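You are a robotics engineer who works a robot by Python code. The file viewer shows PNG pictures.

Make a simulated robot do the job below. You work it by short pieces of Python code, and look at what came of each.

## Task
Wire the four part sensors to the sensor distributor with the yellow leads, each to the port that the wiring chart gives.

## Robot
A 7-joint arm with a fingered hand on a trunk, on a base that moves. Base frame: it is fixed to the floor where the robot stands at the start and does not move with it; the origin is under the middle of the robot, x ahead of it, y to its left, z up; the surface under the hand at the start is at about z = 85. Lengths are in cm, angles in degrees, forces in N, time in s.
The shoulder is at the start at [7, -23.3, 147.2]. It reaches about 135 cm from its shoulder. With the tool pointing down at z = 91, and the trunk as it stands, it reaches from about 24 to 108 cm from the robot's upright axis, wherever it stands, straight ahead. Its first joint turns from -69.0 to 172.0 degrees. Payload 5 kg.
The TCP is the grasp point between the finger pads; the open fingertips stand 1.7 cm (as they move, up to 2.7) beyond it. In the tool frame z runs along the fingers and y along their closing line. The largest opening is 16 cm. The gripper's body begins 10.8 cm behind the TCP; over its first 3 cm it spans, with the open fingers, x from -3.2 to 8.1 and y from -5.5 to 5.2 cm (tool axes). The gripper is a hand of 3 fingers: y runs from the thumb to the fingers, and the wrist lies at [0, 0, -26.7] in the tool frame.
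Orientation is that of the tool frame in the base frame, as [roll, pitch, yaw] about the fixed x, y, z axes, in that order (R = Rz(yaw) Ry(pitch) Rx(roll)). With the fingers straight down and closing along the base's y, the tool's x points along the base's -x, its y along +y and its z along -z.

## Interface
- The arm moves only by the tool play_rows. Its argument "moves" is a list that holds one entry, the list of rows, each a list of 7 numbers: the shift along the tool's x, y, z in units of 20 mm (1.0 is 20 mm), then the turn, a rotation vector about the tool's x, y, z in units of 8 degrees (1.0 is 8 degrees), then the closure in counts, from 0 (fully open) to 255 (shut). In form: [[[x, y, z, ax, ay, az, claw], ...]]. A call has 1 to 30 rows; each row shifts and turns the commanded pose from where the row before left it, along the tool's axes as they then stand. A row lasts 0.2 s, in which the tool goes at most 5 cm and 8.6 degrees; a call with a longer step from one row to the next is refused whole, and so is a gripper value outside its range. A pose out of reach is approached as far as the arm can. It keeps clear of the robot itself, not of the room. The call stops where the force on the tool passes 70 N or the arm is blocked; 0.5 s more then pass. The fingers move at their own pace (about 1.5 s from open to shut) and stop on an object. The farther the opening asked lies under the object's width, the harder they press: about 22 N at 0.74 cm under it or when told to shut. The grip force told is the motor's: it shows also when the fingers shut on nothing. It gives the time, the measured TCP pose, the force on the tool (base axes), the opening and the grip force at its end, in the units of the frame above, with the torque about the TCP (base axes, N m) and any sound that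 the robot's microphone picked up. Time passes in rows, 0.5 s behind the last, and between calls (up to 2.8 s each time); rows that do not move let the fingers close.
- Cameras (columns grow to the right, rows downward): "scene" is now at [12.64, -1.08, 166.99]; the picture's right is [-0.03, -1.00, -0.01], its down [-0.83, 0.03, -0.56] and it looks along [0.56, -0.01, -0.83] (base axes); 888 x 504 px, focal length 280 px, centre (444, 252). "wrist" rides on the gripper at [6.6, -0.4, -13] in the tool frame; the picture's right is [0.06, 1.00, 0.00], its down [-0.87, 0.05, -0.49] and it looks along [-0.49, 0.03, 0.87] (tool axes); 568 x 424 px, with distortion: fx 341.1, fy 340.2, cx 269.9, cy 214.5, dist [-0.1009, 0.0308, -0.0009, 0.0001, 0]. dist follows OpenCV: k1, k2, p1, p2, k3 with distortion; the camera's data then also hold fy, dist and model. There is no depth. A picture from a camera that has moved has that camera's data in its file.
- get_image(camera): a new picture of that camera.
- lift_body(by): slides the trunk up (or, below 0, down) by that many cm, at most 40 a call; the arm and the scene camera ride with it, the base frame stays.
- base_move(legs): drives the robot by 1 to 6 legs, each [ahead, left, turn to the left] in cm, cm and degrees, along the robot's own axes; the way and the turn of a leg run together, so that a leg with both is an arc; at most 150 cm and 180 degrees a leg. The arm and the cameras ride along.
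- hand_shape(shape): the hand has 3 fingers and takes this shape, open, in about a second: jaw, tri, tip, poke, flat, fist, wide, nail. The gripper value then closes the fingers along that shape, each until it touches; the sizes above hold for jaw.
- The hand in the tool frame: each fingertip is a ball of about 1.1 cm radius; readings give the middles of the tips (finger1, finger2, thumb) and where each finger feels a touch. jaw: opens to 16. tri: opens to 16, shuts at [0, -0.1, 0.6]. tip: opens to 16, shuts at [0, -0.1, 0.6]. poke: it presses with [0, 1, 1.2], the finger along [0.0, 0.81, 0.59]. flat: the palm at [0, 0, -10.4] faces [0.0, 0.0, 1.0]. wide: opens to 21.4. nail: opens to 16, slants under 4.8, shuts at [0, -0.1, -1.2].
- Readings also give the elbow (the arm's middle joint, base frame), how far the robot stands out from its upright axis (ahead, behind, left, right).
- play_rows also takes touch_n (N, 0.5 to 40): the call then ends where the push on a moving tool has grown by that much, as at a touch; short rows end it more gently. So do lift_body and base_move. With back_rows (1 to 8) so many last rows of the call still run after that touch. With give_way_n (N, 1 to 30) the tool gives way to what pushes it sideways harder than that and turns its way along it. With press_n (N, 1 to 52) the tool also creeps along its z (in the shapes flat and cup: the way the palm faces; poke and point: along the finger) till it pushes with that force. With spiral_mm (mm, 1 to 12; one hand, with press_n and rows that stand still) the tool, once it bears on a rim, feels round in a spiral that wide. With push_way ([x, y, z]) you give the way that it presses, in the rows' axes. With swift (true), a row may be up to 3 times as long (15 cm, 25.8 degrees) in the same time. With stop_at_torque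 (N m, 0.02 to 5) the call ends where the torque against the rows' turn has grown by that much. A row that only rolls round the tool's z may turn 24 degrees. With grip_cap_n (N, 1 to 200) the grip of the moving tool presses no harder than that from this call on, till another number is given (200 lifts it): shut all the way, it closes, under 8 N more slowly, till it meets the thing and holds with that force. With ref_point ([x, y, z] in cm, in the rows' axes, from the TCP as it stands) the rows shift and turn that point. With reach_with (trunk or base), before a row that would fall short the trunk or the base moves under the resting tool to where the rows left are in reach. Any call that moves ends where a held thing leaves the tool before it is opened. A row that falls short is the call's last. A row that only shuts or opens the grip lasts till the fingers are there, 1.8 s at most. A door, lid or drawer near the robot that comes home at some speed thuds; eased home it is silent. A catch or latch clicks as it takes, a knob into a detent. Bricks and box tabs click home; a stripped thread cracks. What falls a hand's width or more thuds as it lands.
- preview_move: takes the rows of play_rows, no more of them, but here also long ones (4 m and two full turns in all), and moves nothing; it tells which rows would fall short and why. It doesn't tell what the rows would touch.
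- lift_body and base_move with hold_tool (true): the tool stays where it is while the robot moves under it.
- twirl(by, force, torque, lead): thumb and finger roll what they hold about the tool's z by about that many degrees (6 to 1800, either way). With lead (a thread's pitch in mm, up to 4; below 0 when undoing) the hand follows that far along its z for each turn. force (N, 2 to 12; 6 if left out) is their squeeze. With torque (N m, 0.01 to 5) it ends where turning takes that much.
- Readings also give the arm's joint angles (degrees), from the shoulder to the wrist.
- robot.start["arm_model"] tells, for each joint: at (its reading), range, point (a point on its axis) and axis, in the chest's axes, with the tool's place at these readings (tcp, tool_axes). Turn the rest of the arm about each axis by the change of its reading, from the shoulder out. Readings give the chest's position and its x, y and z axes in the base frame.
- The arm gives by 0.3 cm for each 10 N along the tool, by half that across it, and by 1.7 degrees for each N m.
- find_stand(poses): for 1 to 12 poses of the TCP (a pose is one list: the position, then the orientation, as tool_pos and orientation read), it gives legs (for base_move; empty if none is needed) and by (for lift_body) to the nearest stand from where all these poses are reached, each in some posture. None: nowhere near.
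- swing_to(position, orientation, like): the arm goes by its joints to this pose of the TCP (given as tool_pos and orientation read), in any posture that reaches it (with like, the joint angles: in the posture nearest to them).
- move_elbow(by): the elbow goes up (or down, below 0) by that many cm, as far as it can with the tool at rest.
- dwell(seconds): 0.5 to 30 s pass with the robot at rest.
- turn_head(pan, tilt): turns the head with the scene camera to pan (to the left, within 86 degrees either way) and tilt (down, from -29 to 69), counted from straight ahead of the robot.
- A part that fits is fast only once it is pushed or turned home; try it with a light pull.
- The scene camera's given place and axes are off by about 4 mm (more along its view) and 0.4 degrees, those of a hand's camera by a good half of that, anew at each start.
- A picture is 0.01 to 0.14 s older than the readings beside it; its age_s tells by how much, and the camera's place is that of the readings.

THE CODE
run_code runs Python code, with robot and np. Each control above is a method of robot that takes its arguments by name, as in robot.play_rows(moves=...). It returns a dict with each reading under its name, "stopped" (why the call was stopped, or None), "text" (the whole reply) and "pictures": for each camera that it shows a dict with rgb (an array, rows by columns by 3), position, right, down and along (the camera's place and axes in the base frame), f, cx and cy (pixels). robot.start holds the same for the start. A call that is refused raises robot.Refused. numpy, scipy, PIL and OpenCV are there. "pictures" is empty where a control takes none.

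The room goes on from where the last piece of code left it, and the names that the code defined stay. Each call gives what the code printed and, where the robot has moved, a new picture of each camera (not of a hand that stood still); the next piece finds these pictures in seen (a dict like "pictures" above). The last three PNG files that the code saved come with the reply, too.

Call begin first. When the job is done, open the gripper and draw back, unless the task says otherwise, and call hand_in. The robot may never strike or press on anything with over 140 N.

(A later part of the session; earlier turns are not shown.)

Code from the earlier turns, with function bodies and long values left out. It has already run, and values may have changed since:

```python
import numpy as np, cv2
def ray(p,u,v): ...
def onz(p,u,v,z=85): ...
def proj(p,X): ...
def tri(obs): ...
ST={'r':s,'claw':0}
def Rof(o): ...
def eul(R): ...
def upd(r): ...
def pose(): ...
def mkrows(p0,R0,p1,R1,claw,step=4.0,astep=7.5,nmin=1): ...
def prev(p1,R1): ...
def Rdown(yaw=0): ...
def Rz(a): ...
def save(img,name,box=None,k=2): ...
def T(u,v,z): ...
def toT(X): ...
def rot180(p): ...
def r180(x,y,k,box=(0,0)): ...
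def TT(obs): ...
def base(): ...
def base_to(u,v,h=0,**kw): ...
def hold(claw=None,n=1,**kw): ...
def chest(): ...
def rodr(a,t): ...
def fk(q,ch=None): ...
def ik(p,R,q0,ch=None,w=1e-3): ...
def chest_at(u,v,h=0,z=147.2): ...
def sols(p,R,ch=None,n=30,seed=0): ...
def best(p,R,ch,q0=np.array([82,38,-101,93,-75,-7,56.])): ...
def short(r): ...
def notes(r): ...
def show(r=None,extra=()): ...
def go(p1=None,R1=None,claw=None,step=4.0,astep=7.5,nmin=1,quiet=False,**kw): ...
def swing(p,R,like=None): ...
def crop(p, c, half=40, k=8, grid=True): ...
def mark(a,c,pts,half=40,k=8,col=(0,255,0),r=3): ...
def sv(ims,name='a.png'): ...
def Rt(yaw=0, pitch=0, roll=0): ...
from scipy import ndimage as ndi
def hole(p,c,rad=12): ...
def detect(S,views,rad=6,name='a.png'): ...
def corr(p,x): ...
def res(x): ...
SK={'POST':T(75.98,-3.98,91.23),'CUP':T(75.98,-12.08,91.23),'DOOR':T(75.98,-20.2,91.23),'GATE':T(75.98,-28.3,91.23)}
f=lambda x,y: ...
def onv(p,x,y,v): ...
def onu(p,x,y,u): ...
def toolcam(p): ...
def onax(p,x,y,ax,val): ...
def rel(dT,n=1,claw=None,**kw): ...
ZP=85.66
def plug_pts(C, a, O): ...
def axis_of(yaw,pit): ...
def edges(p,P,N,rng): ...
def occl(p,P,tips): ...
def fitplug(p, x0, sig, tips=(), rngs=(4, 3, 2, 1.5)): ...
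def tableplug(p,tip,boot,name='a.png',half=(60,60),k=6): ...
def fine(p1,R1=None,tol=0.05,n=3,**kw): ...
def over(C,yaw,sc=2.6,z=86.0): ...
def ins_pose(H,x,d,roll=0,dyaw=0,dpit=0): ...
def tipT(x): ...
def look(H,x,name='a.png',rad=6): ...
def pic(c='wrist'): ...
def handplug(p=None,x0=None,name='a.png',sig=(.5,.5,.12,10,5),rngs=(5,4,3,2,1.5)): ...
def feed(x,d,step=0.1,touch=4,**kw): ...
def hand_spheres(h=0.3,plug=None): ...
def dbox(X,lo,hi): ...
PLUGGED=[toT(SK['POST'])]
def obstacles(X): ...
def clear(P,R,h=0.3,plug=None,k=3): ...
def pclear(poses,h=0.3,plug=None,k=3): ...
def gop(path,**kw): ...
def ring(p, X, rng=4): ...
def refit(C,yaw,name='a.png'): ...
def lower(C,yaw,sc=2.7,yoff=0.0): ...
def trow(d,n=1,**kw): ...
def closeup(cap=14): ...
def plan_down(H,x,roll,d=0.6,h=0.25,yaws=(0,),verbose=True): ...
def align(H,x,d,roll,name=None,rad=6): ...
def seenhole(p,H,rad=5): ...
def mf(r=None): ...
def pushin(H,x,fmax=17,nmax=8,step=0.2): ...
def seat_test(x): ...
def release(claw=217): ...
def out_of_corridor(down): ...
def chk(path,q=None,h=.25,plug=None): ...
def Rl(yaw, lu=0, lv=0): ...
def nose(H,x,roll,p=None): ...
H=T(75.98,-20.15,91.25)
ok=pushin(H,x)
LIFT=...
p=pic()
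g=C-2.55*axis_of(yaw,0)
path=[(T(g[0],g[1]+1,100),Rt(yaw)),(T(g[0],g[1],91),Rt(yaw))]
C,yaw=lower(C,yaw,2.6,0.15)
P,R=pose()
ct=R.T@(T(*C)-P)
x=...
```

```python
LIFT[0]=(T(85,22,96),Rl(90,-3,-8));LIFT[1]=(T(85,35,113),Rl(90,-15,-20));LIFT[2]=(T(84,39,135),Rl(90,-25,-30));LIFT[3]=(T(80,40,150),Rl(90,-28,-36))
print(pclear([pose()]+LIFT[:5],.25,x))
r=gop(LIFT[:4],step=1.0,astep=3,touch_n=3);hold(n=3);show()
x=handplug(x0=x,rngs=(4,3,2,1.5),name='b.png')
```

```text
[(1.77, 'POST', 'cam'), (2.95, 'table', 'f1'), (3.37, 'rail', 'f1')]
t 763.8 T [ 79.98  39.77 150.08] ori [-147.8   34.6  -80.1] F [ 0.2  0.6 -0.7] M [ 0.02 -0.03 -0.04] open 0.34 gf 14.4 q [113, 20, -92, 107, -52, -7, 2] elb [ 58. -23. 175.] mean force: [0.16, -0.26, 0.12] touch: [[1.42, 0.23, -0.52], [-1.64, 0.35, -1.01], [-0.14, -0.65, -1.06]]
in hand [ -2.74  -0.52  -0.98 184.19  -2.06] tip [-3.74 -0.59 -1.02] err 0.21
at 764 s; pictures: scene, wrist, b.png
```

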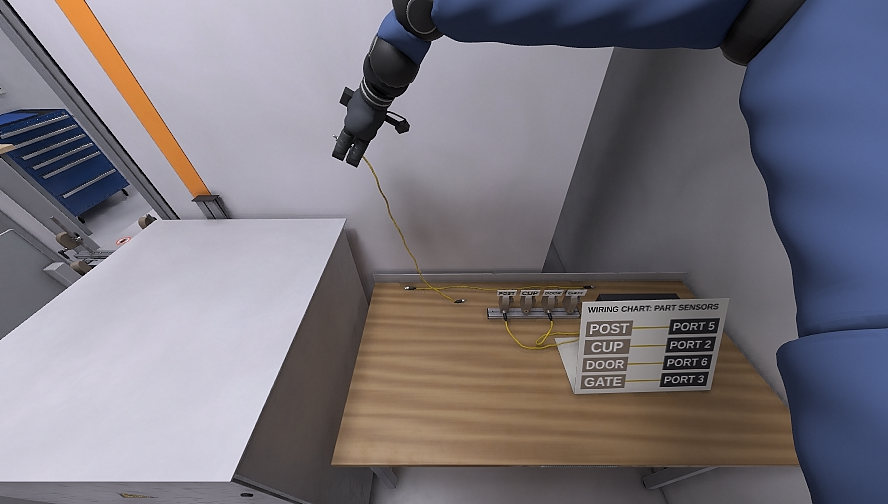

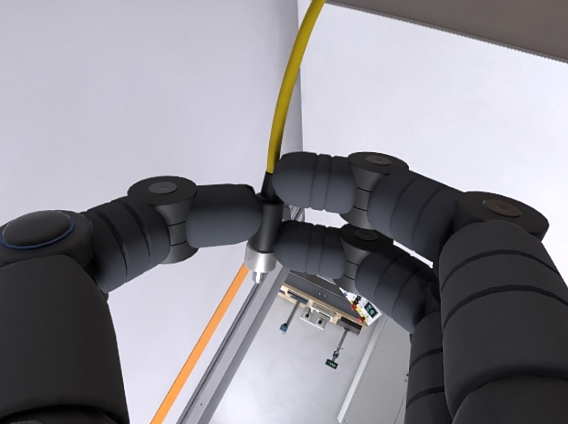

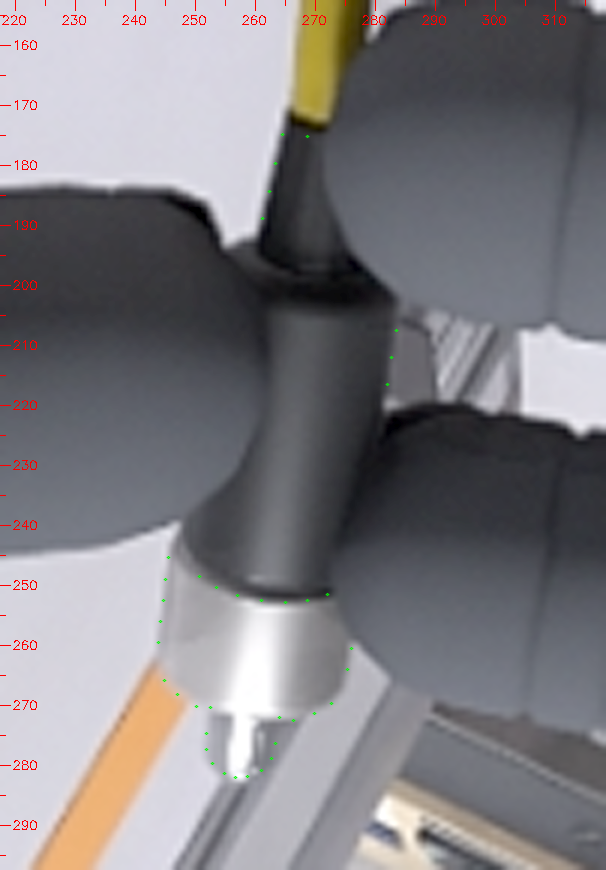

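```python
path=[(T(76,34,166),Rl(85,-35,-38)),(T(68,30,169),Rl(30,-44,-27)),(T(65,33,169),Rl(-30,-44,-22))]
chk(path,plug=x)
r=gop(path,step=0.6,astep=3,touch_n=3);r=upd(robot.dwell(seconds=3));show()
```

```text
[ 76.  34. 166.] 31 [127.  28. -92. 113. -53.  -1.  11.] [ 50. -29. 185.]
   [ 68.  30. 169.] 22 [139.  26. -94. 122. -62.  -2.  76.] [ 42. -27. 194.]
   [ 65.  33. 169.] 22 [147.  20. -98. 122. -62.   2. 141.] [ 39. -21. 199.]
[(11.99, 'back', 'th'), (26.76, 'cab', 'f1'), (53.53, 'gus-30', 'wrist')]
t 783.6 T [ 65.22  32.91 169.08] ori [136.1  24.6 140.1] F [ 0.5 -0.3 -0.7] M [-0.01  0.    0.01] open 0.35 gf 13.3 q [139, 19, -88, 120, -71, 0, 140] elb [ 44. -21. 195.] mean force: [0.01, -0.01, -0.59] touch: [[1.42, 0.15, -0.45], [-1.55, 0.32, -0.93], [-0.11, -0.65, -0.94]]
at 784 s; pictures: scene, wrist
```

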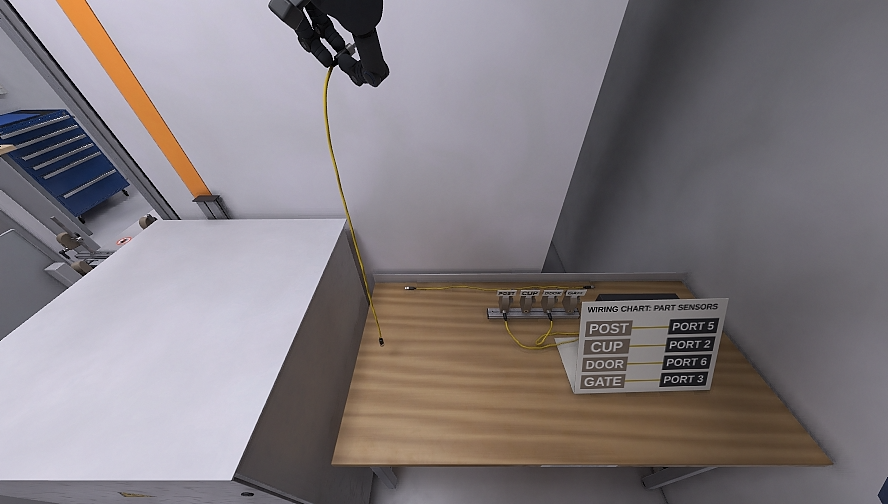

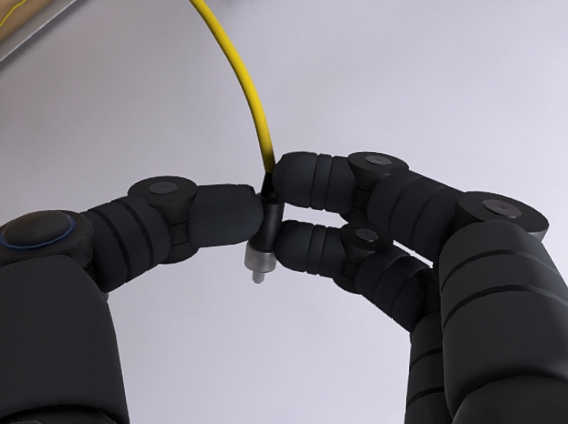

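```python
path=[(T(66,26,163),Rl(-35,-38,-20)),(T(67,8,150),Rl(-42,-28,-12))]
chk(path,plug=x)
r=gop(path,step=0.8,astep=3,touch_n=3);hold(n=2);show();save(pic('scene'),'a.png',box=(280,100,760,480),k=2)
path=[(T(69,-10,133),Rl(-45,-14,-5)),(T(72,-22,117),Rl(-45,-3,0))]
chk(path,plug=x)
r=gop(path,step=0.8,astep=3,touch_n=3);hold(n=2);show()
```

```text
[ 66.  26. 163.] 19 [139.  27. -96. 125. -65.   3. 141.] [ 42. -28. 194.]
   [ 67.   8. 150.] 13 [ 130.   43. -100.  131.  -71.    5.  134.] [ 42. -41. 182.]
[(26.31, 'back', 'f2'), (37.9, 'gus-30', 'th'), (44.05, 'cab', 'f1')]
t 801.6 T [ 66.78   8.27 149.95] ori [151.8  12.2 134.9] F [0.2 0.3 0.1] M [-0.02 -0.05  0.  ] open 0.35 gf 14.2 q [132, 41, -101, 132, -70, 6, 136] elb [ 42. -40. 184.] mean force: [-0.05, 0.34, 0.01] touch: [[1.36, 0.17, -0.38], [-1.62, 0.33, -0.97], [-0.13, -0.73, -0.84]]
   [ 69. -10. 133.] 18 [ 130.   52. -124.  126.  -66.    7.  116.] [ 38. -48. 177.]
   [ 72. -22. 117.] 18 [ 116.   54. -129.  111.  -66.    5.   99.] [ 41. -50. 168.]
[(5.93, 'chart', 'th'), (9.19, 'gus-30', 'th'), (15.99, 'DOOR', 'f2')]
t 823.8 T [ 72.06 -21.95 117.08] ori [177.9   2.  135. ] F [-0.3  0.1 -0.5] M [ 0.    0.   -0.01] open 0.32 gf 14.7 q [112, 55, -122, 112, -71, 4, 99] elb [ 41. -50. 166.] mean force: [0.05, -0.49, -0.55] touch: [[1.36, 0.14, -0.48], [-1.6, 0.33, -0.93], [-0.16, -0.7, -0.75]]
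at 824 s; pictures: scene, wrist, a.png
```

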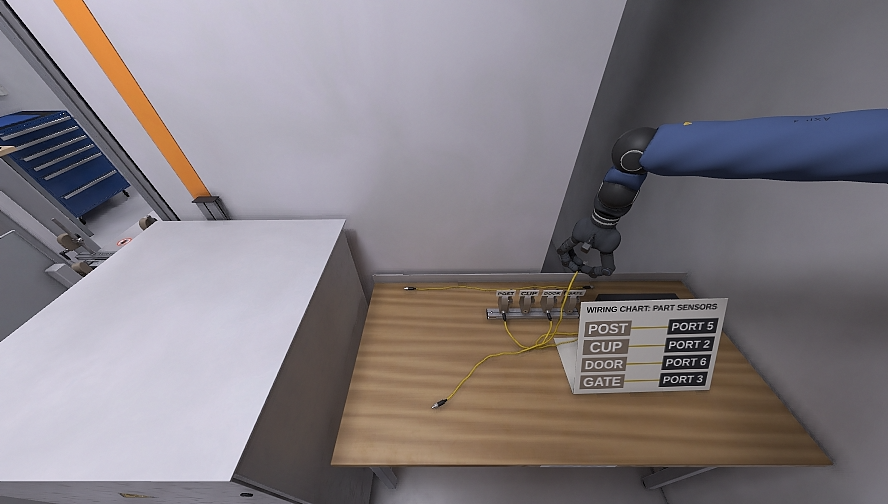

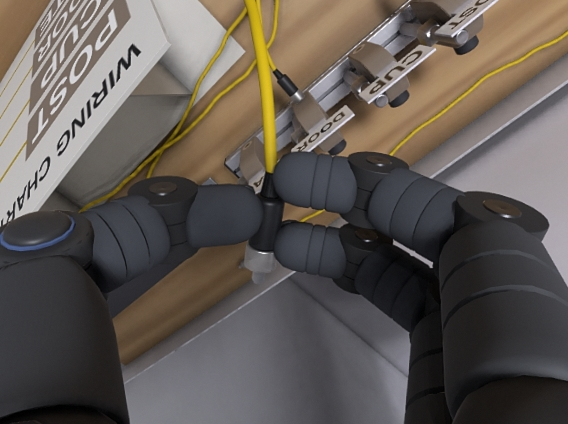

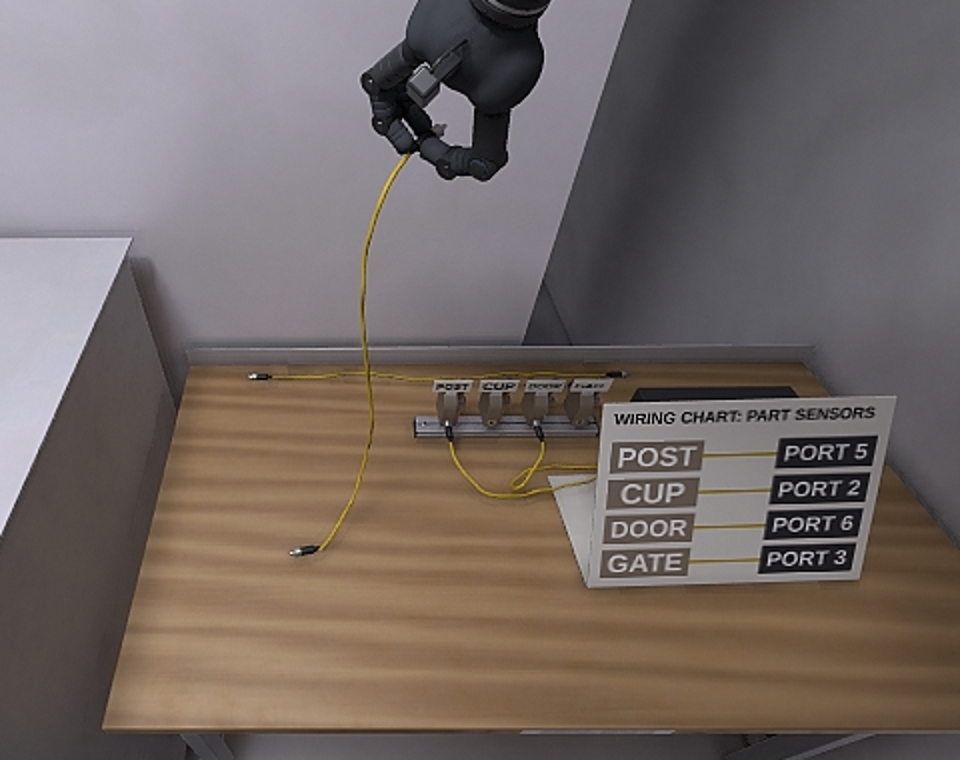

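```python
r=go(T(73,-32,111),Rl(-35,4,-4),step=0.8,astep=3,touch_n=3)
r=base_to(1,8,0,hold_tool=True);hold(n=2);upd(robot.turn_head(pan=0,tilt=48))
x=handplug(x0=np.array([-2.75,-0.52,-1.0,184.3,-5]),rngs=(2,2,1.5),name='b.png',sig=(.3,.3,.06,4,2))
H=T(75.9,-46.5,91.32);roll=-18
print('in',clear(*ins_pose(H,x,-1.0,roll),0.2,None,3),'open',clear(*ins_pose(H,x,-1.0,roll),1.0,None,3))
down=plan_down(H,x,roll,d=0.8);chk(down[:4],plug=x)
```

```text
t 829.7 T [ 72.82 -31.78 110.81] ori [178.5  -5.2 144.9] F [ 0.4 -0.2  0.2] M [-0.   -0.01 -0.04] open 0.32 gf 14.4 q [108, 58, -127, 99, -68, 12, 74] elb [ 39. -52. 163.] touch: [[1.3, 0.18, -0.39], [-1.55, 0.3, -1.0], [-0.23, -0.73, -0.76]]
base (array([0.96, 7.36]), 0.1999999999999993) None
in hand [ -2.74  -0.52  -1.04 184.38  -6.25] tip [-3.73 -0.59 -1.14] err 0.02
in [(0.14, 'dist', 'th'), (0.55, 'cap0', 'f2'), (1.0, 'cap1', 'th')] open [(0.09, 'dist', 'th'), (0.28, 'cap0', 'f2'), (0.46, 'cap1', 'th')]
1.2 [ 1.77 70.25 -8.    0.  ]
3 [  2.1   69.75 -16.     0.  ]
5.5 [  2.09  69.75 -22.     0.  ]
8 [  2.09  69.75 -22.     0.  ]
12 [  2.13  69.75 -14.     0.  ]
18 [  2.14  70.25 -10.     0.  ]
[(0.9, 'dist', 'pin'), (1.58, 'cap0', 'f2'), (1.93, 'cap1', 'th'), (1.97, 'chart', 'cam')]
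   [ 70. -46. 109.] 14 [ 106.   57. -133.   83.  -70.   35.   19.] [ 41. -61. 161.]
   [ 70. -46. 103.] 15 [  99.   54. -132.   78.  -69.   37.   17.] [ 44. -59. 157.]
   [ 70. -46.  99.] 11 [  94.   46. -136.   67.  -73.   45.   13.] [ 50. -54. 154.]
   [ 70. -46.  96.] 12 [  91.   45. -135.   65.  -72.   45.   12.] [ 50. -54. 152.]
[(2.19, 'chart', 'cam'), (2.46, 'dist', 'pin'), (5.05, 'cap0', 'pin')]
at 834 s; pictures: scene, wrist, b.png
```

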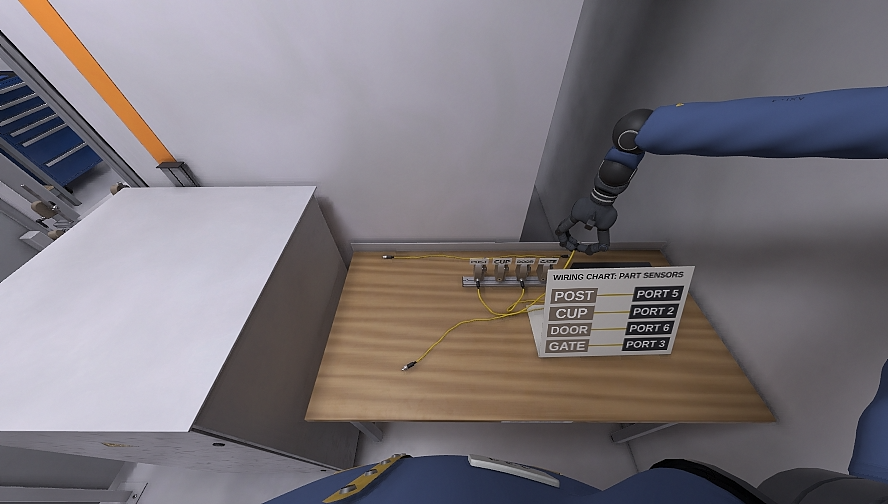

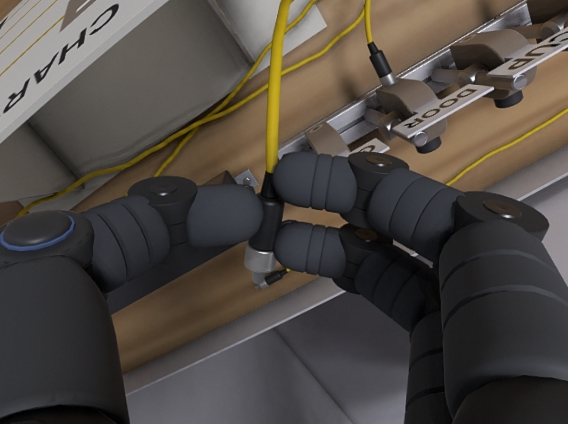

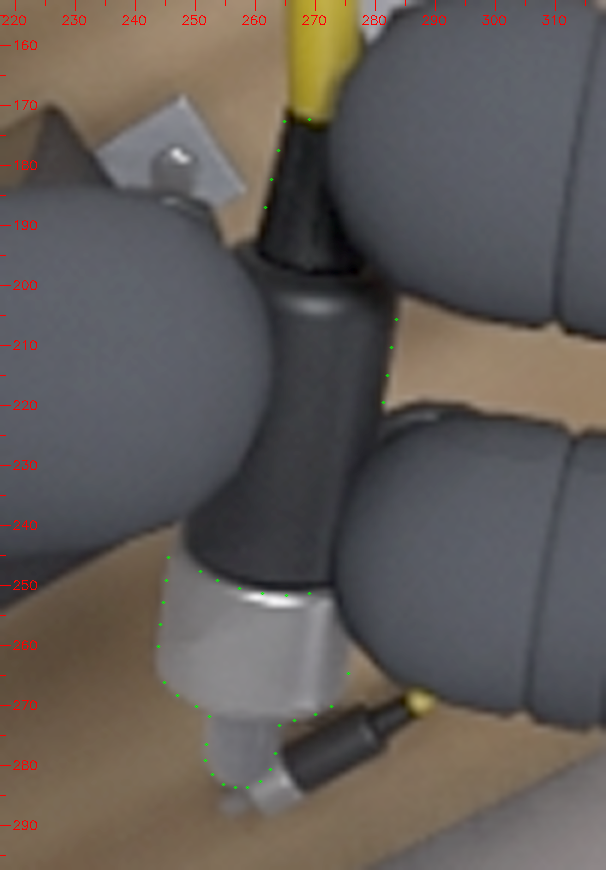

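```python
r=gop(down,step=0.7,astep=3,touch_n=3);hold(n=3);show()
p,a=look(H,x)
```

```text
t 852.8 T [ 71.22 -46.04  90.86] ori [ 161.8   -4.5 -173.8] F [ 0.7 -0.9  0. ] M [-0.04 -0.04  0.  ] open 0.26 gf 14.6 q [85, 59, -120, 81, -54, 21, 18] elb [ 39. -62. 151.] mean force: [0.55, 0.0, -0.3] touch: [[1.28, 0.15, -0.38], [-1.57, 0.29, -0.81], [-0.26, -0.72, -0.8]]
hole seen at [ 75.9  -46.43  91.42] expected [ 75.9  -46.5   91.32]
tip [ 75.08 -46.55  91.47]
at 853 s; pictures: scene, wrist, a.png
```

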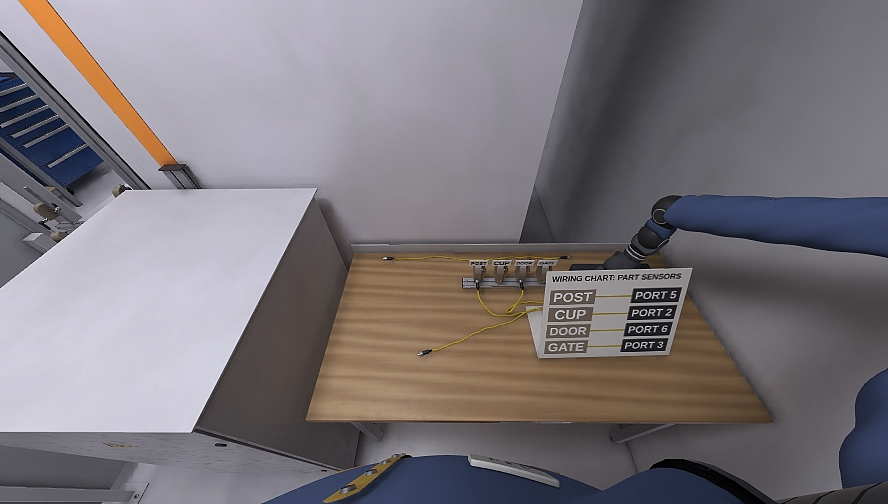

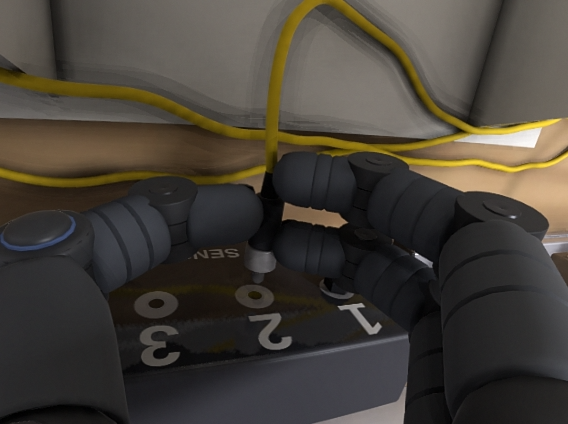

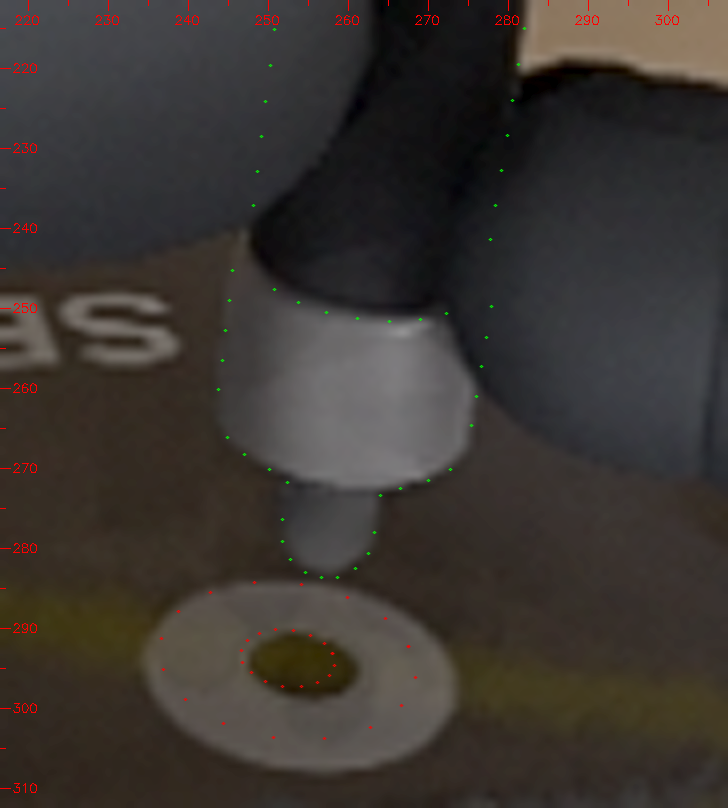

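```python
def ringpos(p,H,x,port,rng=6):
    g=cv2.GaussianBlur(cv2.cvtColor(p['rgb'],cv2.COLOR_RGB2GRAY).astype(np.float32),(0,0),0.5)
    ro=0.885 if port else 0.745
    th=np.linspace(0,6.283,48,endpoint=False)
    A=proj(p,[H+T(0,(ro-.07)*np.cos(t),(ro-.07)*np.sin(t)) for t in th]);B=proj(p,[H+T(0,(ro+.07)*np.cos(t),(ro+.07)*np.sin(t)) for t in th])
    c=proj(p,H)[0];keep=np.sin(th)>-0.45
    best_=(-1e9,None)
    for dx in np.arange(-rng,rng+.01,.25):
        for dy in np.arange(-rng,rng+.01,.25):
            f=lambda Q:ndi.map_coordinates(g,[Q[keep,1]+dy,Q[keep,0]+dx],order=1)
            sc=np.clip(f(A)-f(B),-15,15).mean()
            if sc>best_[0]: best_=(sc,np.array([dx,dy]))
    return T(*onu(p,*(c+best_[1]),toT(H)[0])),best_[0]
def nose2(H,x,roll,port):
    r=fine(*ins_pose(H,x,0.7,roll),step=0.25,astep=2,touch_n=3,n=2)
    ims=[]
    for d in (0.42,0.18,-0.02,None):
        p=pic();Hs,sc=ringpos(p,H,x,port);P,R=p['pose'];t=toT(P+R@(x[:3]+axis_of(*x[3:])));e=toT(Hs)-t
        a=crop(p,(260,275),(32,32),6,False);mark(a,(260,275),proj(p,[Hs+T(0,rr*np.cos(w),rr*np.sin(w)) for rr in(.275,.885 if port else .745) for w in np.linspace(0,6.283,17)]),(32,32),6,(255,0,0),r=1);ims.append(a)
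        print('hole',toT(Hs),'score',round(sc,1),'hole-tip',e,'F',mf())
        if d is None or np.linalg.norm(mf())>2.2 or sc<4: break
        r=rel([e[0]-d,*np.clip(e[1:]*0.7,-.2,.2)],3,touch_n=2.5);r=hold(n=3)
    sv(ims);return Hs
x=handplug(p,x0=x,name=None,sig=(.2,.2,.05,3,1.5),rngs=(2,1.5,1.5))
H=nose2(H,x,roll,True)
```

```text
in hand [ -2.71  -0.52  -1.02 184.26  -5.3 ] tip [-3.7  -0.59 -1.11] err 0.16
hole [ 75.9  -46.38  91.4 ] score 15.0 hole-tip [ 0.72 -0.02 -0.12] F [-0.11 -0.21 -0.12]
hole [ 75.9  -46.56  91.35] score 14.9 hole-tip [ 0.31 -0.08  0.18] F [-0.04  0.04 -0.12]
hole [ 75.9  -46.46  91.4 ] score 14.8 hole-tip [ 0.23  0.1  -0.03] F [-0.05 -0.22  0.16]
hole [ 75.9  -46.62  91.42] score 12.9 hole-tip [-0.07 -0.01  0.1 ] F [ 0.19 -0.22 -0.46]
at 860 s; pictures: scene, wrist, a.png
```

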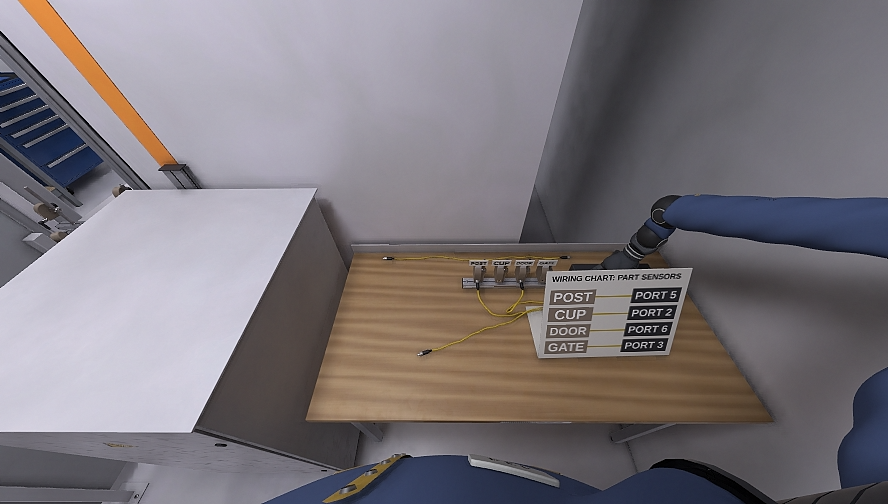

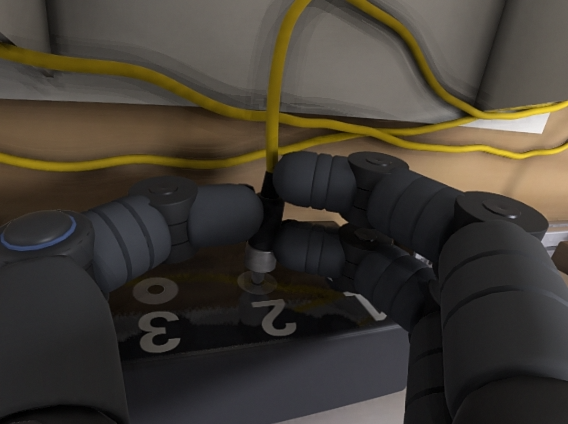

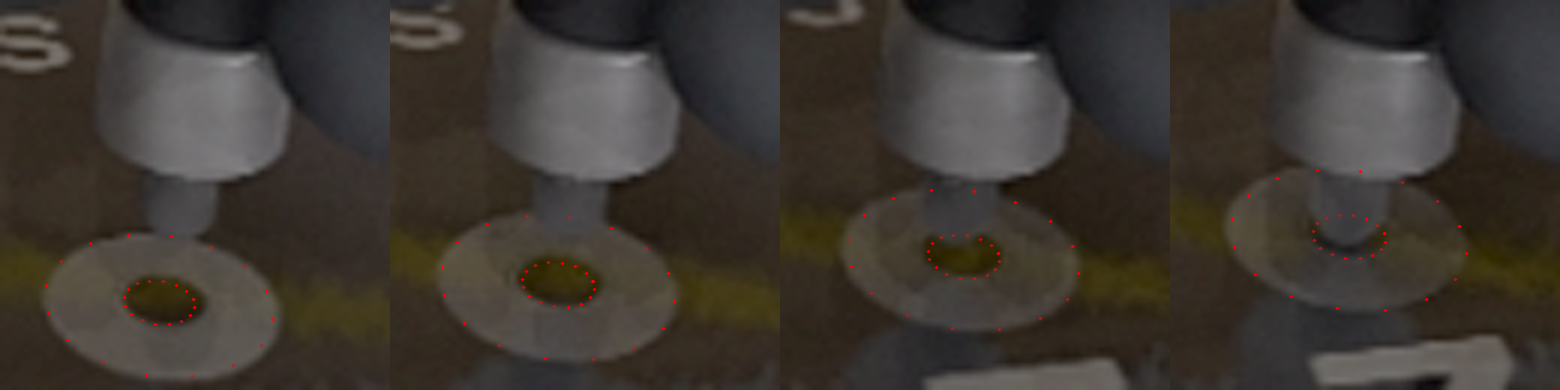

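```python
ok=pushin(H,x)
if ok:
    seat_test(x);release(218);PLUGGED.append(np.array([75.9,-46.5,91.35]));hold(n=2);p=pic();save(rot180(p),'b.png',k=2)
```

```text
tip [ 76.12 -46.52  91.23] F [-1.96  0.19  0.31] gf 14.0 0.21 [[1.25, 0.21, -0.31], [-1.62, 0.35, -0.98], [-0.28, -0.72, -0.7]] []
tip [ 76.2  -46.54  91.34] F [-4.22 -0.2   0.27] gf 14.3 0.21 [[1.38, 0.17, -0.23], [-1.64, 0.33, -0.95], [-0.35, -0.72, -0.73]] []
tip [ 76.48 -46.5   91.31] F [-5.92  0.   -0.1 ] gf 13.6 0.22 [[1.38, 0.23, -0.34], [-1.57, 0.33, -0.93], [-0.27, -0.74, -0.74]] []
tip [ 76.44 -46.45  91.15] F [-8.97 -0.15  0.  ] gf 13.5 0.19 [[1.42, 0.15, -0.26], [-1.62, 0.29, -0.95], [-0.26, -0.78, -0.7]] []
tip [ 76.61 -46.6   91.25] F [-8.7  -0.85 -0.82] gf 14.7 0.18 [[1.38, 0.17, -0.34], [-1.65, 0.34, -0.93], [-0.27, -0.77, -0.59]] []
tip [ 77.04 -46.59  91.27] F [-8.77 -0.18  0.99] gf 14.4 0.19 [[1.46, 0.15, -0.29], [-1.64, 0.23, -0.96], [-0.35, -0.72, -0.73]] ['heard: snap']
seat [ 77.07 -46.6   91.27] [-8.76  0.49  1.37] []
pull [ 77.07 -46.57  91.29] [-5.32 -2.08  0.65] []
pull [ 76.91 -46.45  91.36] [-1.99 -0.46 -0.38] []
pull [ 76.91 -46.46  91.35] [-1.33 -0.02  0.01] []
pull [ 76.99 -46.5   91.39] [ 2.18 -0.54 -2.21] []
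pull [ 76.99 -46.5   91.39] [ 3.2  -0.83 -1.54] []
rest [ 76.89 -46.55  91.41] [-2.91 -0.52 -0.64]
t 880.9 T [ 73.28 -45.99  90.81] ori [ 161.7   -3.7 -174.3] F [ 0.1  0.1 -0.5] M [-0.01  0.   -0.02] open 2.21 gf 0.1 q [85, 58, -121, 78, -52, 22, 18] elb [ 41. -62. 150.] mean force: [0.08, 0.02, -0.61]
t 883.3 T [ 73.08 -46.72  92.94] ori [ 161.7   -3.7 -174.3] F [ 0.4  0.7 -0.1] M [0.01 0.01 0.01] open 2.21 gf 0.0 q [87, 59, -121, 80, -54, 22, 18] elb [ 40. -62. 151.]
at 884 s; pictures: scene, wrist, a.png, b.png
```

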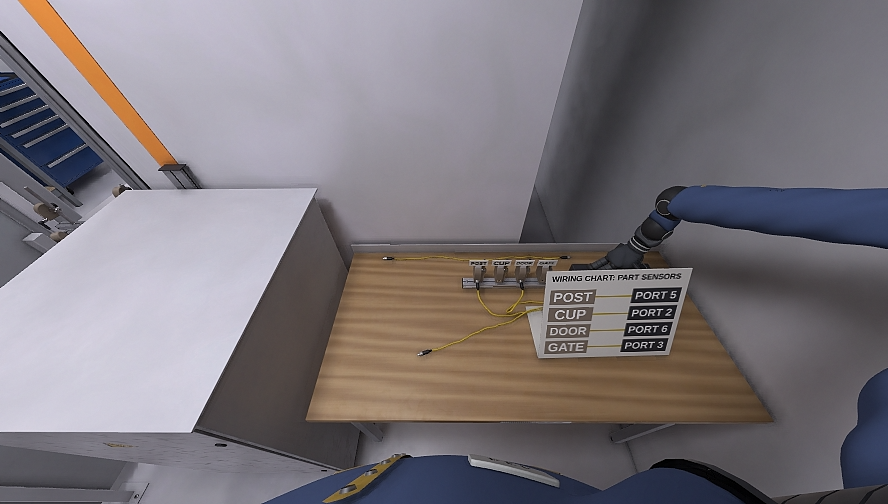

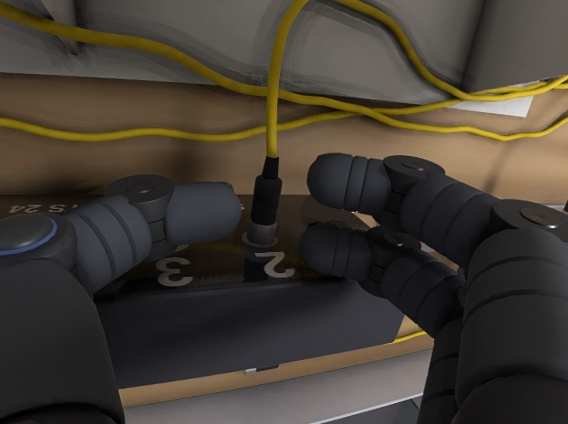

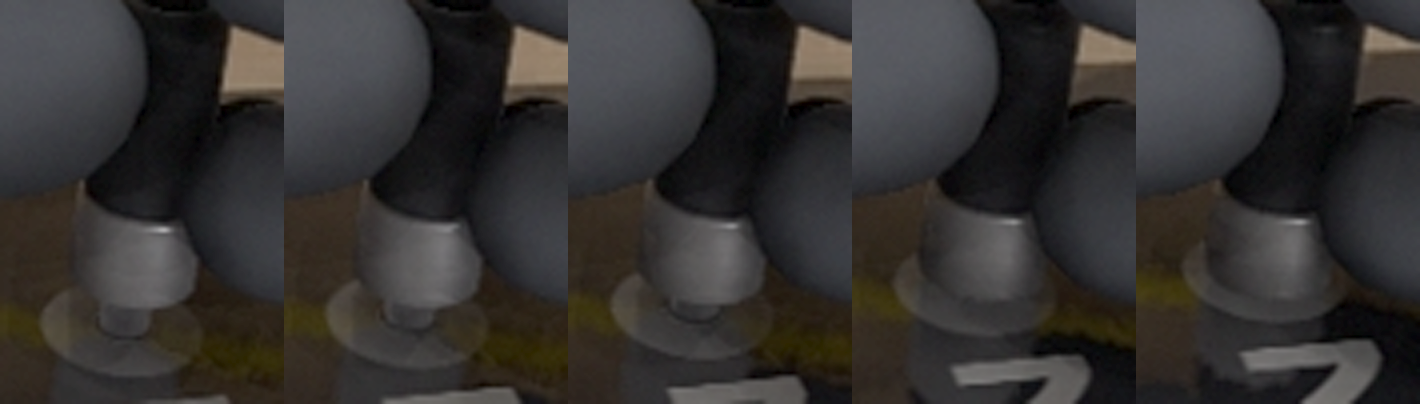

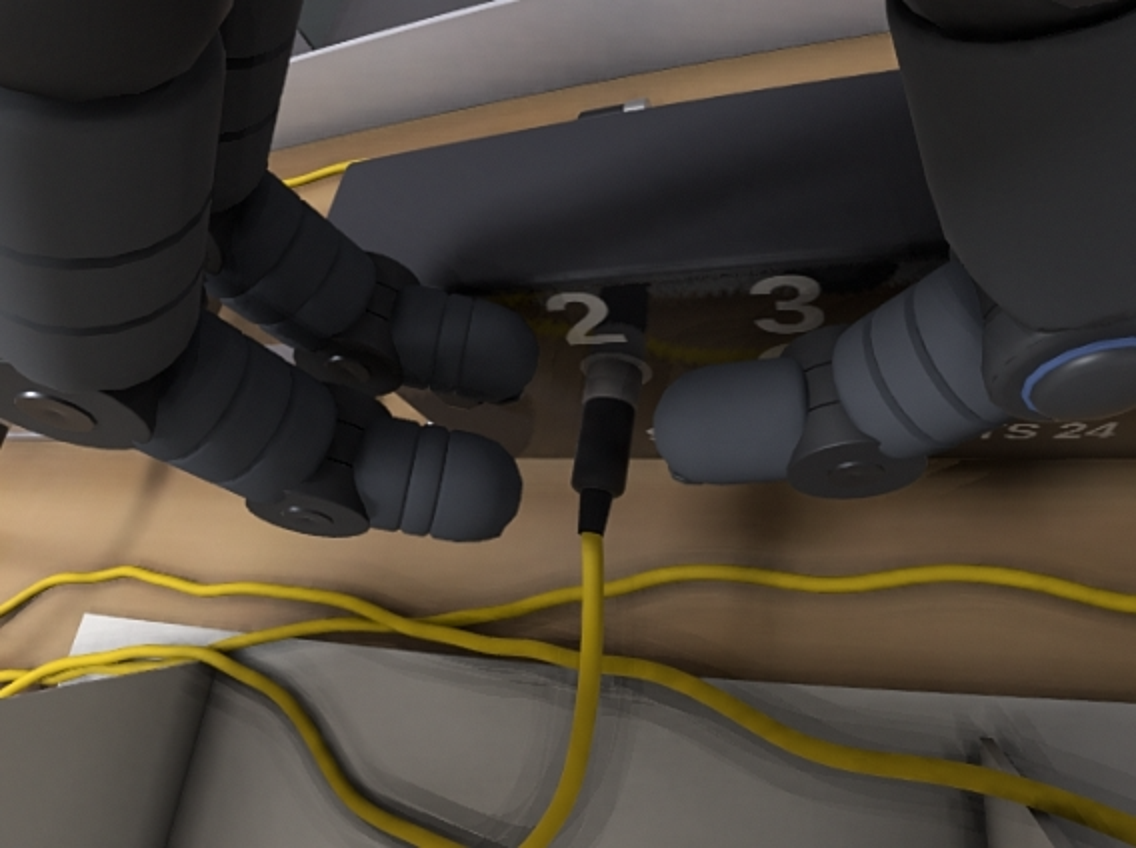

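```python
out_of_corridor(down)
sc_=pic('scene');A=toT(onz(sc_,417,354,ZP));B=toT(onz(sc_,430,351,ZP));print(A,B)
yaw=np.degrees(np.arctan2(*(A-B)[1::-1]));M=(A+B)/2;print(M,yaw)
path=[(T(70,-12,118),Rt(30)),(T(M[0],M[1],106),Rt(yaw)),(T(M[0],M[1],92),Rt(yaw))]
print(pclear([pose()]+path,1.3))
r=gop(path,claw=214,step=3);hold(n=3);show();p=pic();save(p,'a.png',k=2)
```

```text
[(0.4, 'dist', 'f2'), (1.73, 'cap1', 'th'), (1.75, 'plug-46', 'th')]
t 893.2 T [ 71.32 -46.07 108.7 ] ori [ 161.1  -14.3 -173.8] F [ 0.4 -1.3 -0.2] M [ 0.01 -0.03 -0.05] open 2.21 gf 0.1 q [104, 58, -126, 83, -74, 32, 18] elb [ 40. -61. 159.]
t 895.1 T [ 73.86 -42.83 118.22] ori [ 179.8   -0.2 -179.8] F [-0.7  0.   0.2] M [-0.02 -0.02  0.01] open 2.21 gf 0.0 q [113, 60, -122, 101, -76, 9, 39] elb [ 37. -63. 164.]
[50.39 16.1  85.66] [51.38 11.94 85.66]
[50.89 14.02 85.66] 103.41807805551166
[(6.27, 'chart', 'f1'), (7.14, 'table', 'f1'), (9.18, 'gus-30', 'cam')]
t 904.2 T [50.98 14.38 91.83] ori [-180.    -0.1  -76.6] F [-0.1 -0.2  0.8] M [-0.    0.03  0.02] open 2.44 gf 0.1 q [87, 7, -124, 114, -59, -17, 0] elb [ 64. -19. 150.] mean force: [-0.06, -0.15, 0.09]
at 904 s; pictures: scene, wrist, a.png
```

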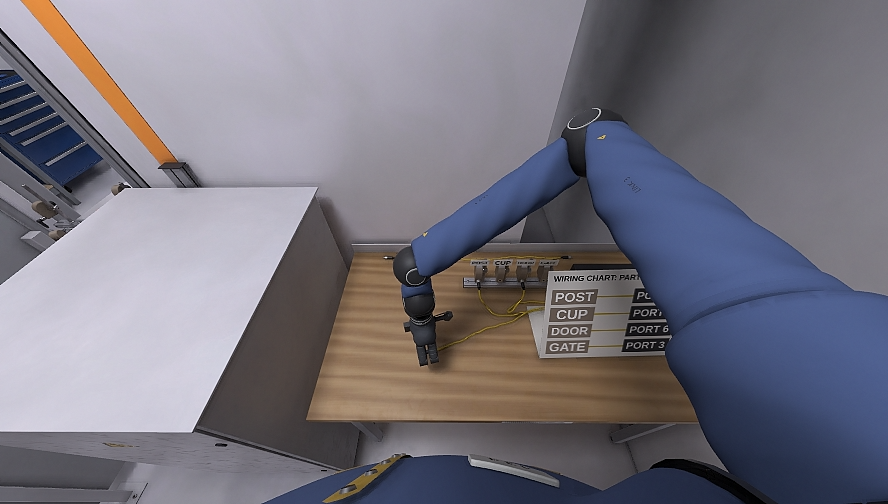

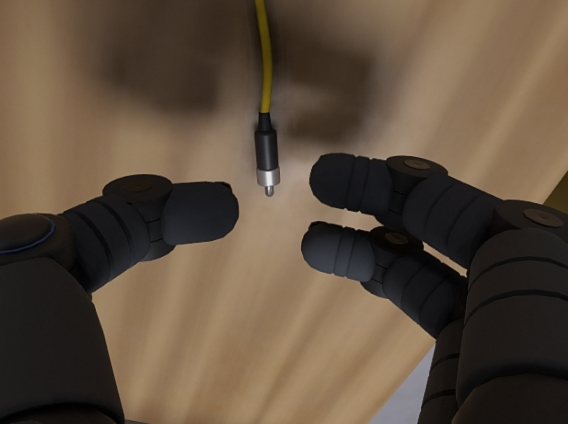

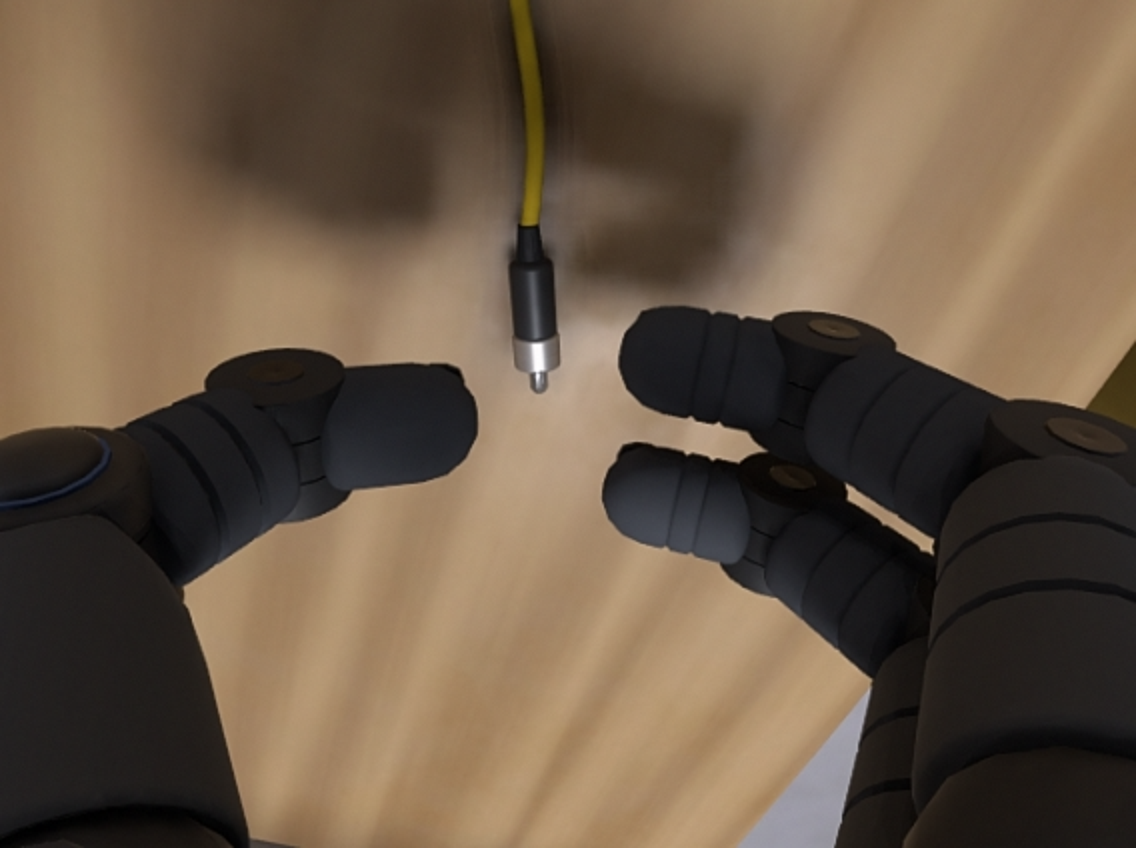

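```python
C,yaw=tableplug(p,(270,197),(264,112),None)
C,yaw=lower(C,yaw,2.6,0.15)
P,R=pose();ct=R.T@(T(*C)-P)
if -2.72<ct[0]<-2.4 and abs(ct[1]+0.15)<0.3 and not ST['r']['stopped']:
    x=closeup()
    H=SK['CUP'];xg=x+[-.05,-.03,-.1,.5,-5]
    P1,R1=ins_pose(H,xg,1.2,0)
    path=[(T(55,12,96),Rt(75)),(T(65,2,99),Rt(25)),(T(69,-10,97),R1),(T(70.5,-11.8,93),R1),(P1,R1)]
    print(pclear([pose()]+path,.25,x,4))
    r=gop(path,step=0.8,astep=3,touch_n=3);hold(n=3);show()
    p=pic();x=handplug(p,x0=xg,name='b.png',sig=(.3,.3,.06,4,2),rngs=(2.5,2,1.5,1.5))
```

```text
plug collar [50.6  16.15 85.67] yaw 110.2 err 0.03 len 5.28
plug [50.52 16.16 85.7 ] 110.3 err 0.22 in tool [-2.8  -0.35  0.45]
t 911.6 T [51.17 13.7  85.04] ori [180.   -0.1 -69.7] F [-0.1 -0.7  0. ] M [-0.03 -0.04  0.03] open 2.44 gf 0.2 q [82, 7, -128, 109, -55, -19, -11] elb [ 63. -19. 145.] mean force: [-0.04, -0.39, 0.1]
t 913.1 T [51.23 13.68 84.96] ori [180.   -0.1 -69.7] F [ 0.6 -0.7  2. ] M [ 0.02 -0.01  0.  ] open 2.54 gf 0.1 q [82, 7, -128, 109, -55, -19, -12] elb [ 63. -19. 145.] mean force: [0.42, -0.71, 2.5] touch: [[1.32, 1.79, -0.09], [-1.58, 1.81, -0.08], [0.0, -2.46, -0.12]]
plug [50.64 16.08 85.74] 110.3 err 0.24 in tool [-2.59 -0.4  -0.87]
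t 916.4 T [51.03 13.64 84.73] ori [179.9   0.  -69.7] F [-0.7  0.   3. ] M [-0.01  0.03 -0.02] open 0.49 gf 14.4 q [82, 7, -128, 109, -55, -19, -12] elb [ 63. -19. 145.] mean force: [-0.15, -0.58, 3.0] touch: [[1.48, 0.43, -0.72], [-1.53, 0.39, -0.93], [-0.14, -0.79, -1.02]]
fingertips [[1.52, 1.13, -1.19], [-1.48, 1.08, -1.22], [0.04, -1.6, -1.39]]
t 918.3 T [51.1  13.65 87.67] ori [180.   -0.1 -69.7] F [0.3 0.2 0.1] M [ 0.01 -0.02 -0.02] open 0.41 gf 13.8 q [84, 7, -126, 111, -57, -18, -10] elb [ 64. -19. 147.] mean force: [-0.16, 0.03, -0.15] touch: [[1.53, 0.3, -0.76], [-1.55, 0.26, -0.98], [-0.06, -0.72, -0.94]]
fingertips [[1.52, 1.13, -1.19], [-1.48, 1.08, -1.22], [-0.08, -1.59, -1.24]]
in hand [ -2.55  -0.55  -0.97 186.3    0.59] tip [-3.54 -0.66 -0.96] err 0.22
[(0.51, 'CUP', 'blk'), (2.17, 'plug-4', 'f2'), (2.22, 'DOOR', 'th'), (2.31, 'POST', 'f2')]
t 939.0 T [ 71.31 -11.79  90.19] ori [ 179.7   -4.3 -173.1] F [0.  0.5 0.5] M [ 0.05  0.01 -0.02] open 0.39 gf 13.9 q [85, 34, -118, 98, -63, -4, 56] elb [ 56. -44. 148.] mean force: [-0.37, -0.04, -0.27] touch: [[1.48, 0.29, -0.76], [-1.54, 0.28, -1.02], [-0.07, -0.67, -1.05]]
in hand [ -2.54  -0.57  -1.04 186.48  -0.99] tip [-3.53 -0.68 -1.05] err 0.23
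at 939 s; pictures: scene, wrist, a.png, b.png
```

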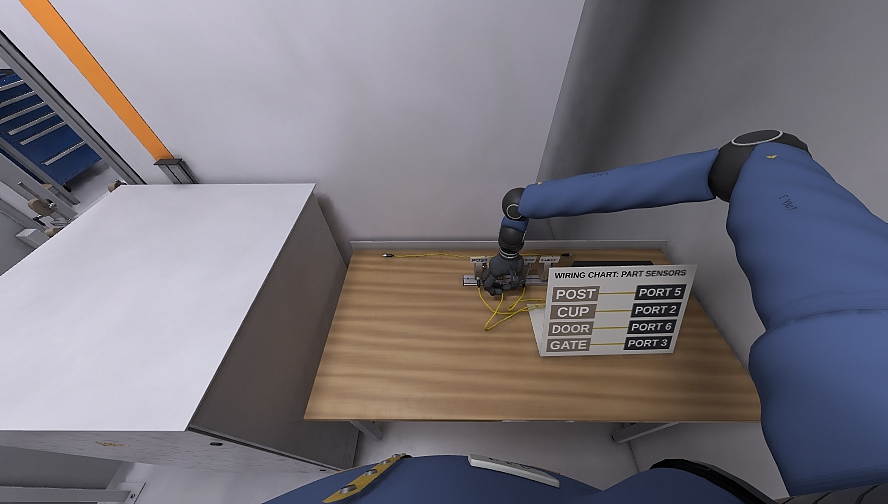

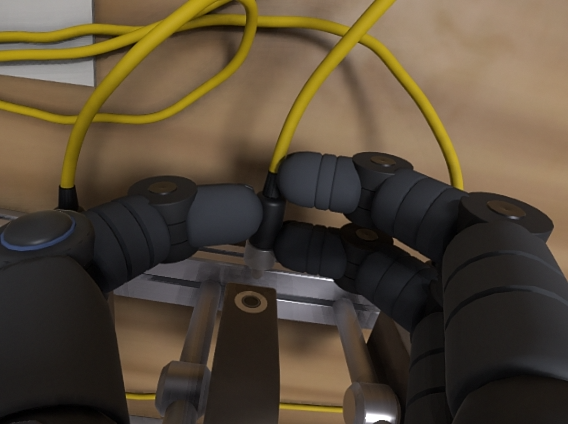

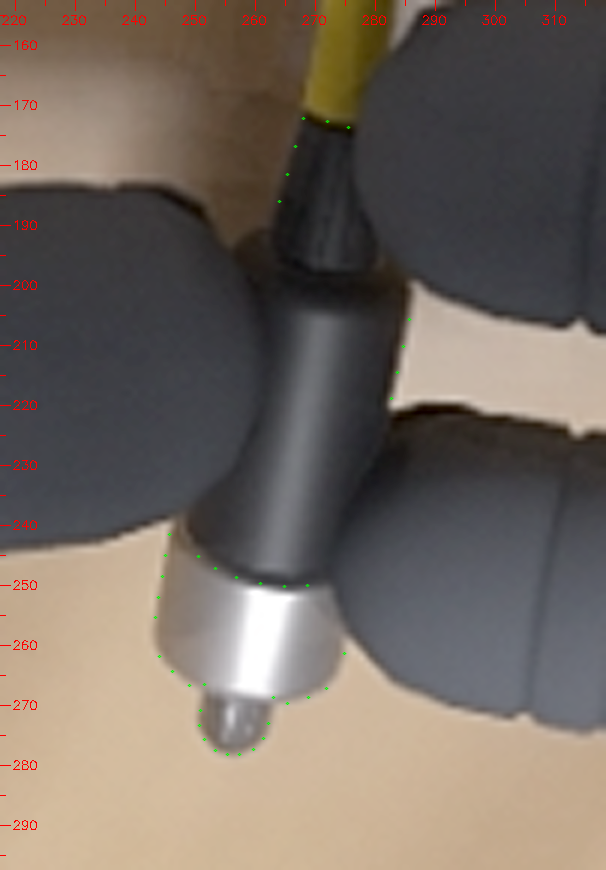

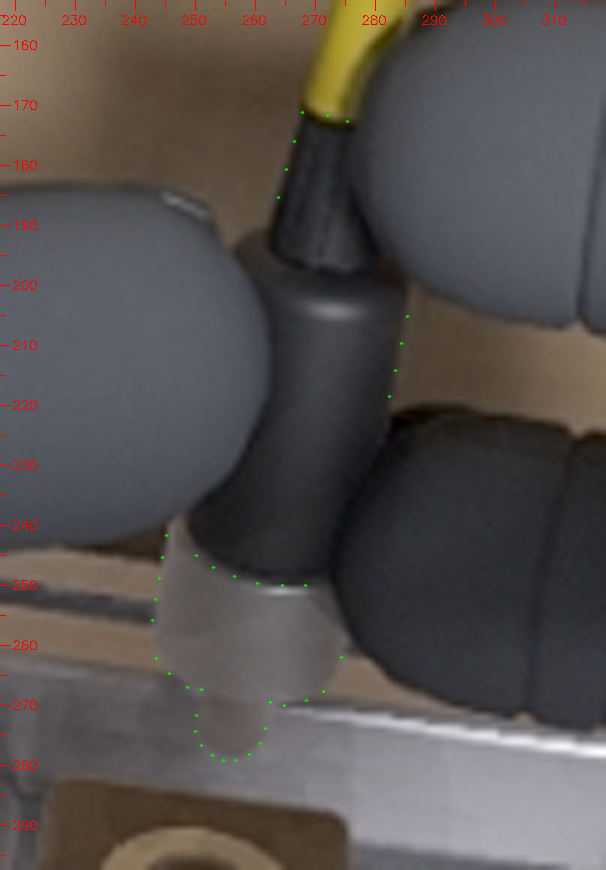

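```python
x[2]=-1.0
x=handplug(p,x0=x,name=None,sig=(.3,.3,.03,4,2),rngs=(1.5,1.5))
H=nose2(T(75.98,-12.03,91.25),x,0,False)
```

```text
in hand [ -2.55  -0.56  -1.01 186.3   -0.93] tip [-3.54 -0.67 -1.02] err 0.22
hole [ 75.98 -12.05  91.07] score 15.0 hole-tip [ 0.81 -0.14  0.06] F [-0.07 -0.11 -0.18]
hole [ 75.98 -12.04  91.23] score 15.0 hole-tip [0.4  0.04 0.01] F [ 0.11 -0.02 -0.26]
hole [ 75.98 -12.05  91.2 ] score 15.0 hole-tip [0.19 0.08 0.03] F [-0.22  0.38  0.  ]
hole [ 75.98 -12.15  91.08] score 15.0 hole-tip [-0.08 -0.01 -0.04] F [-2.29  0.01  0.2 ]
at 947 s; pictures: scene, wrist, a.png
```

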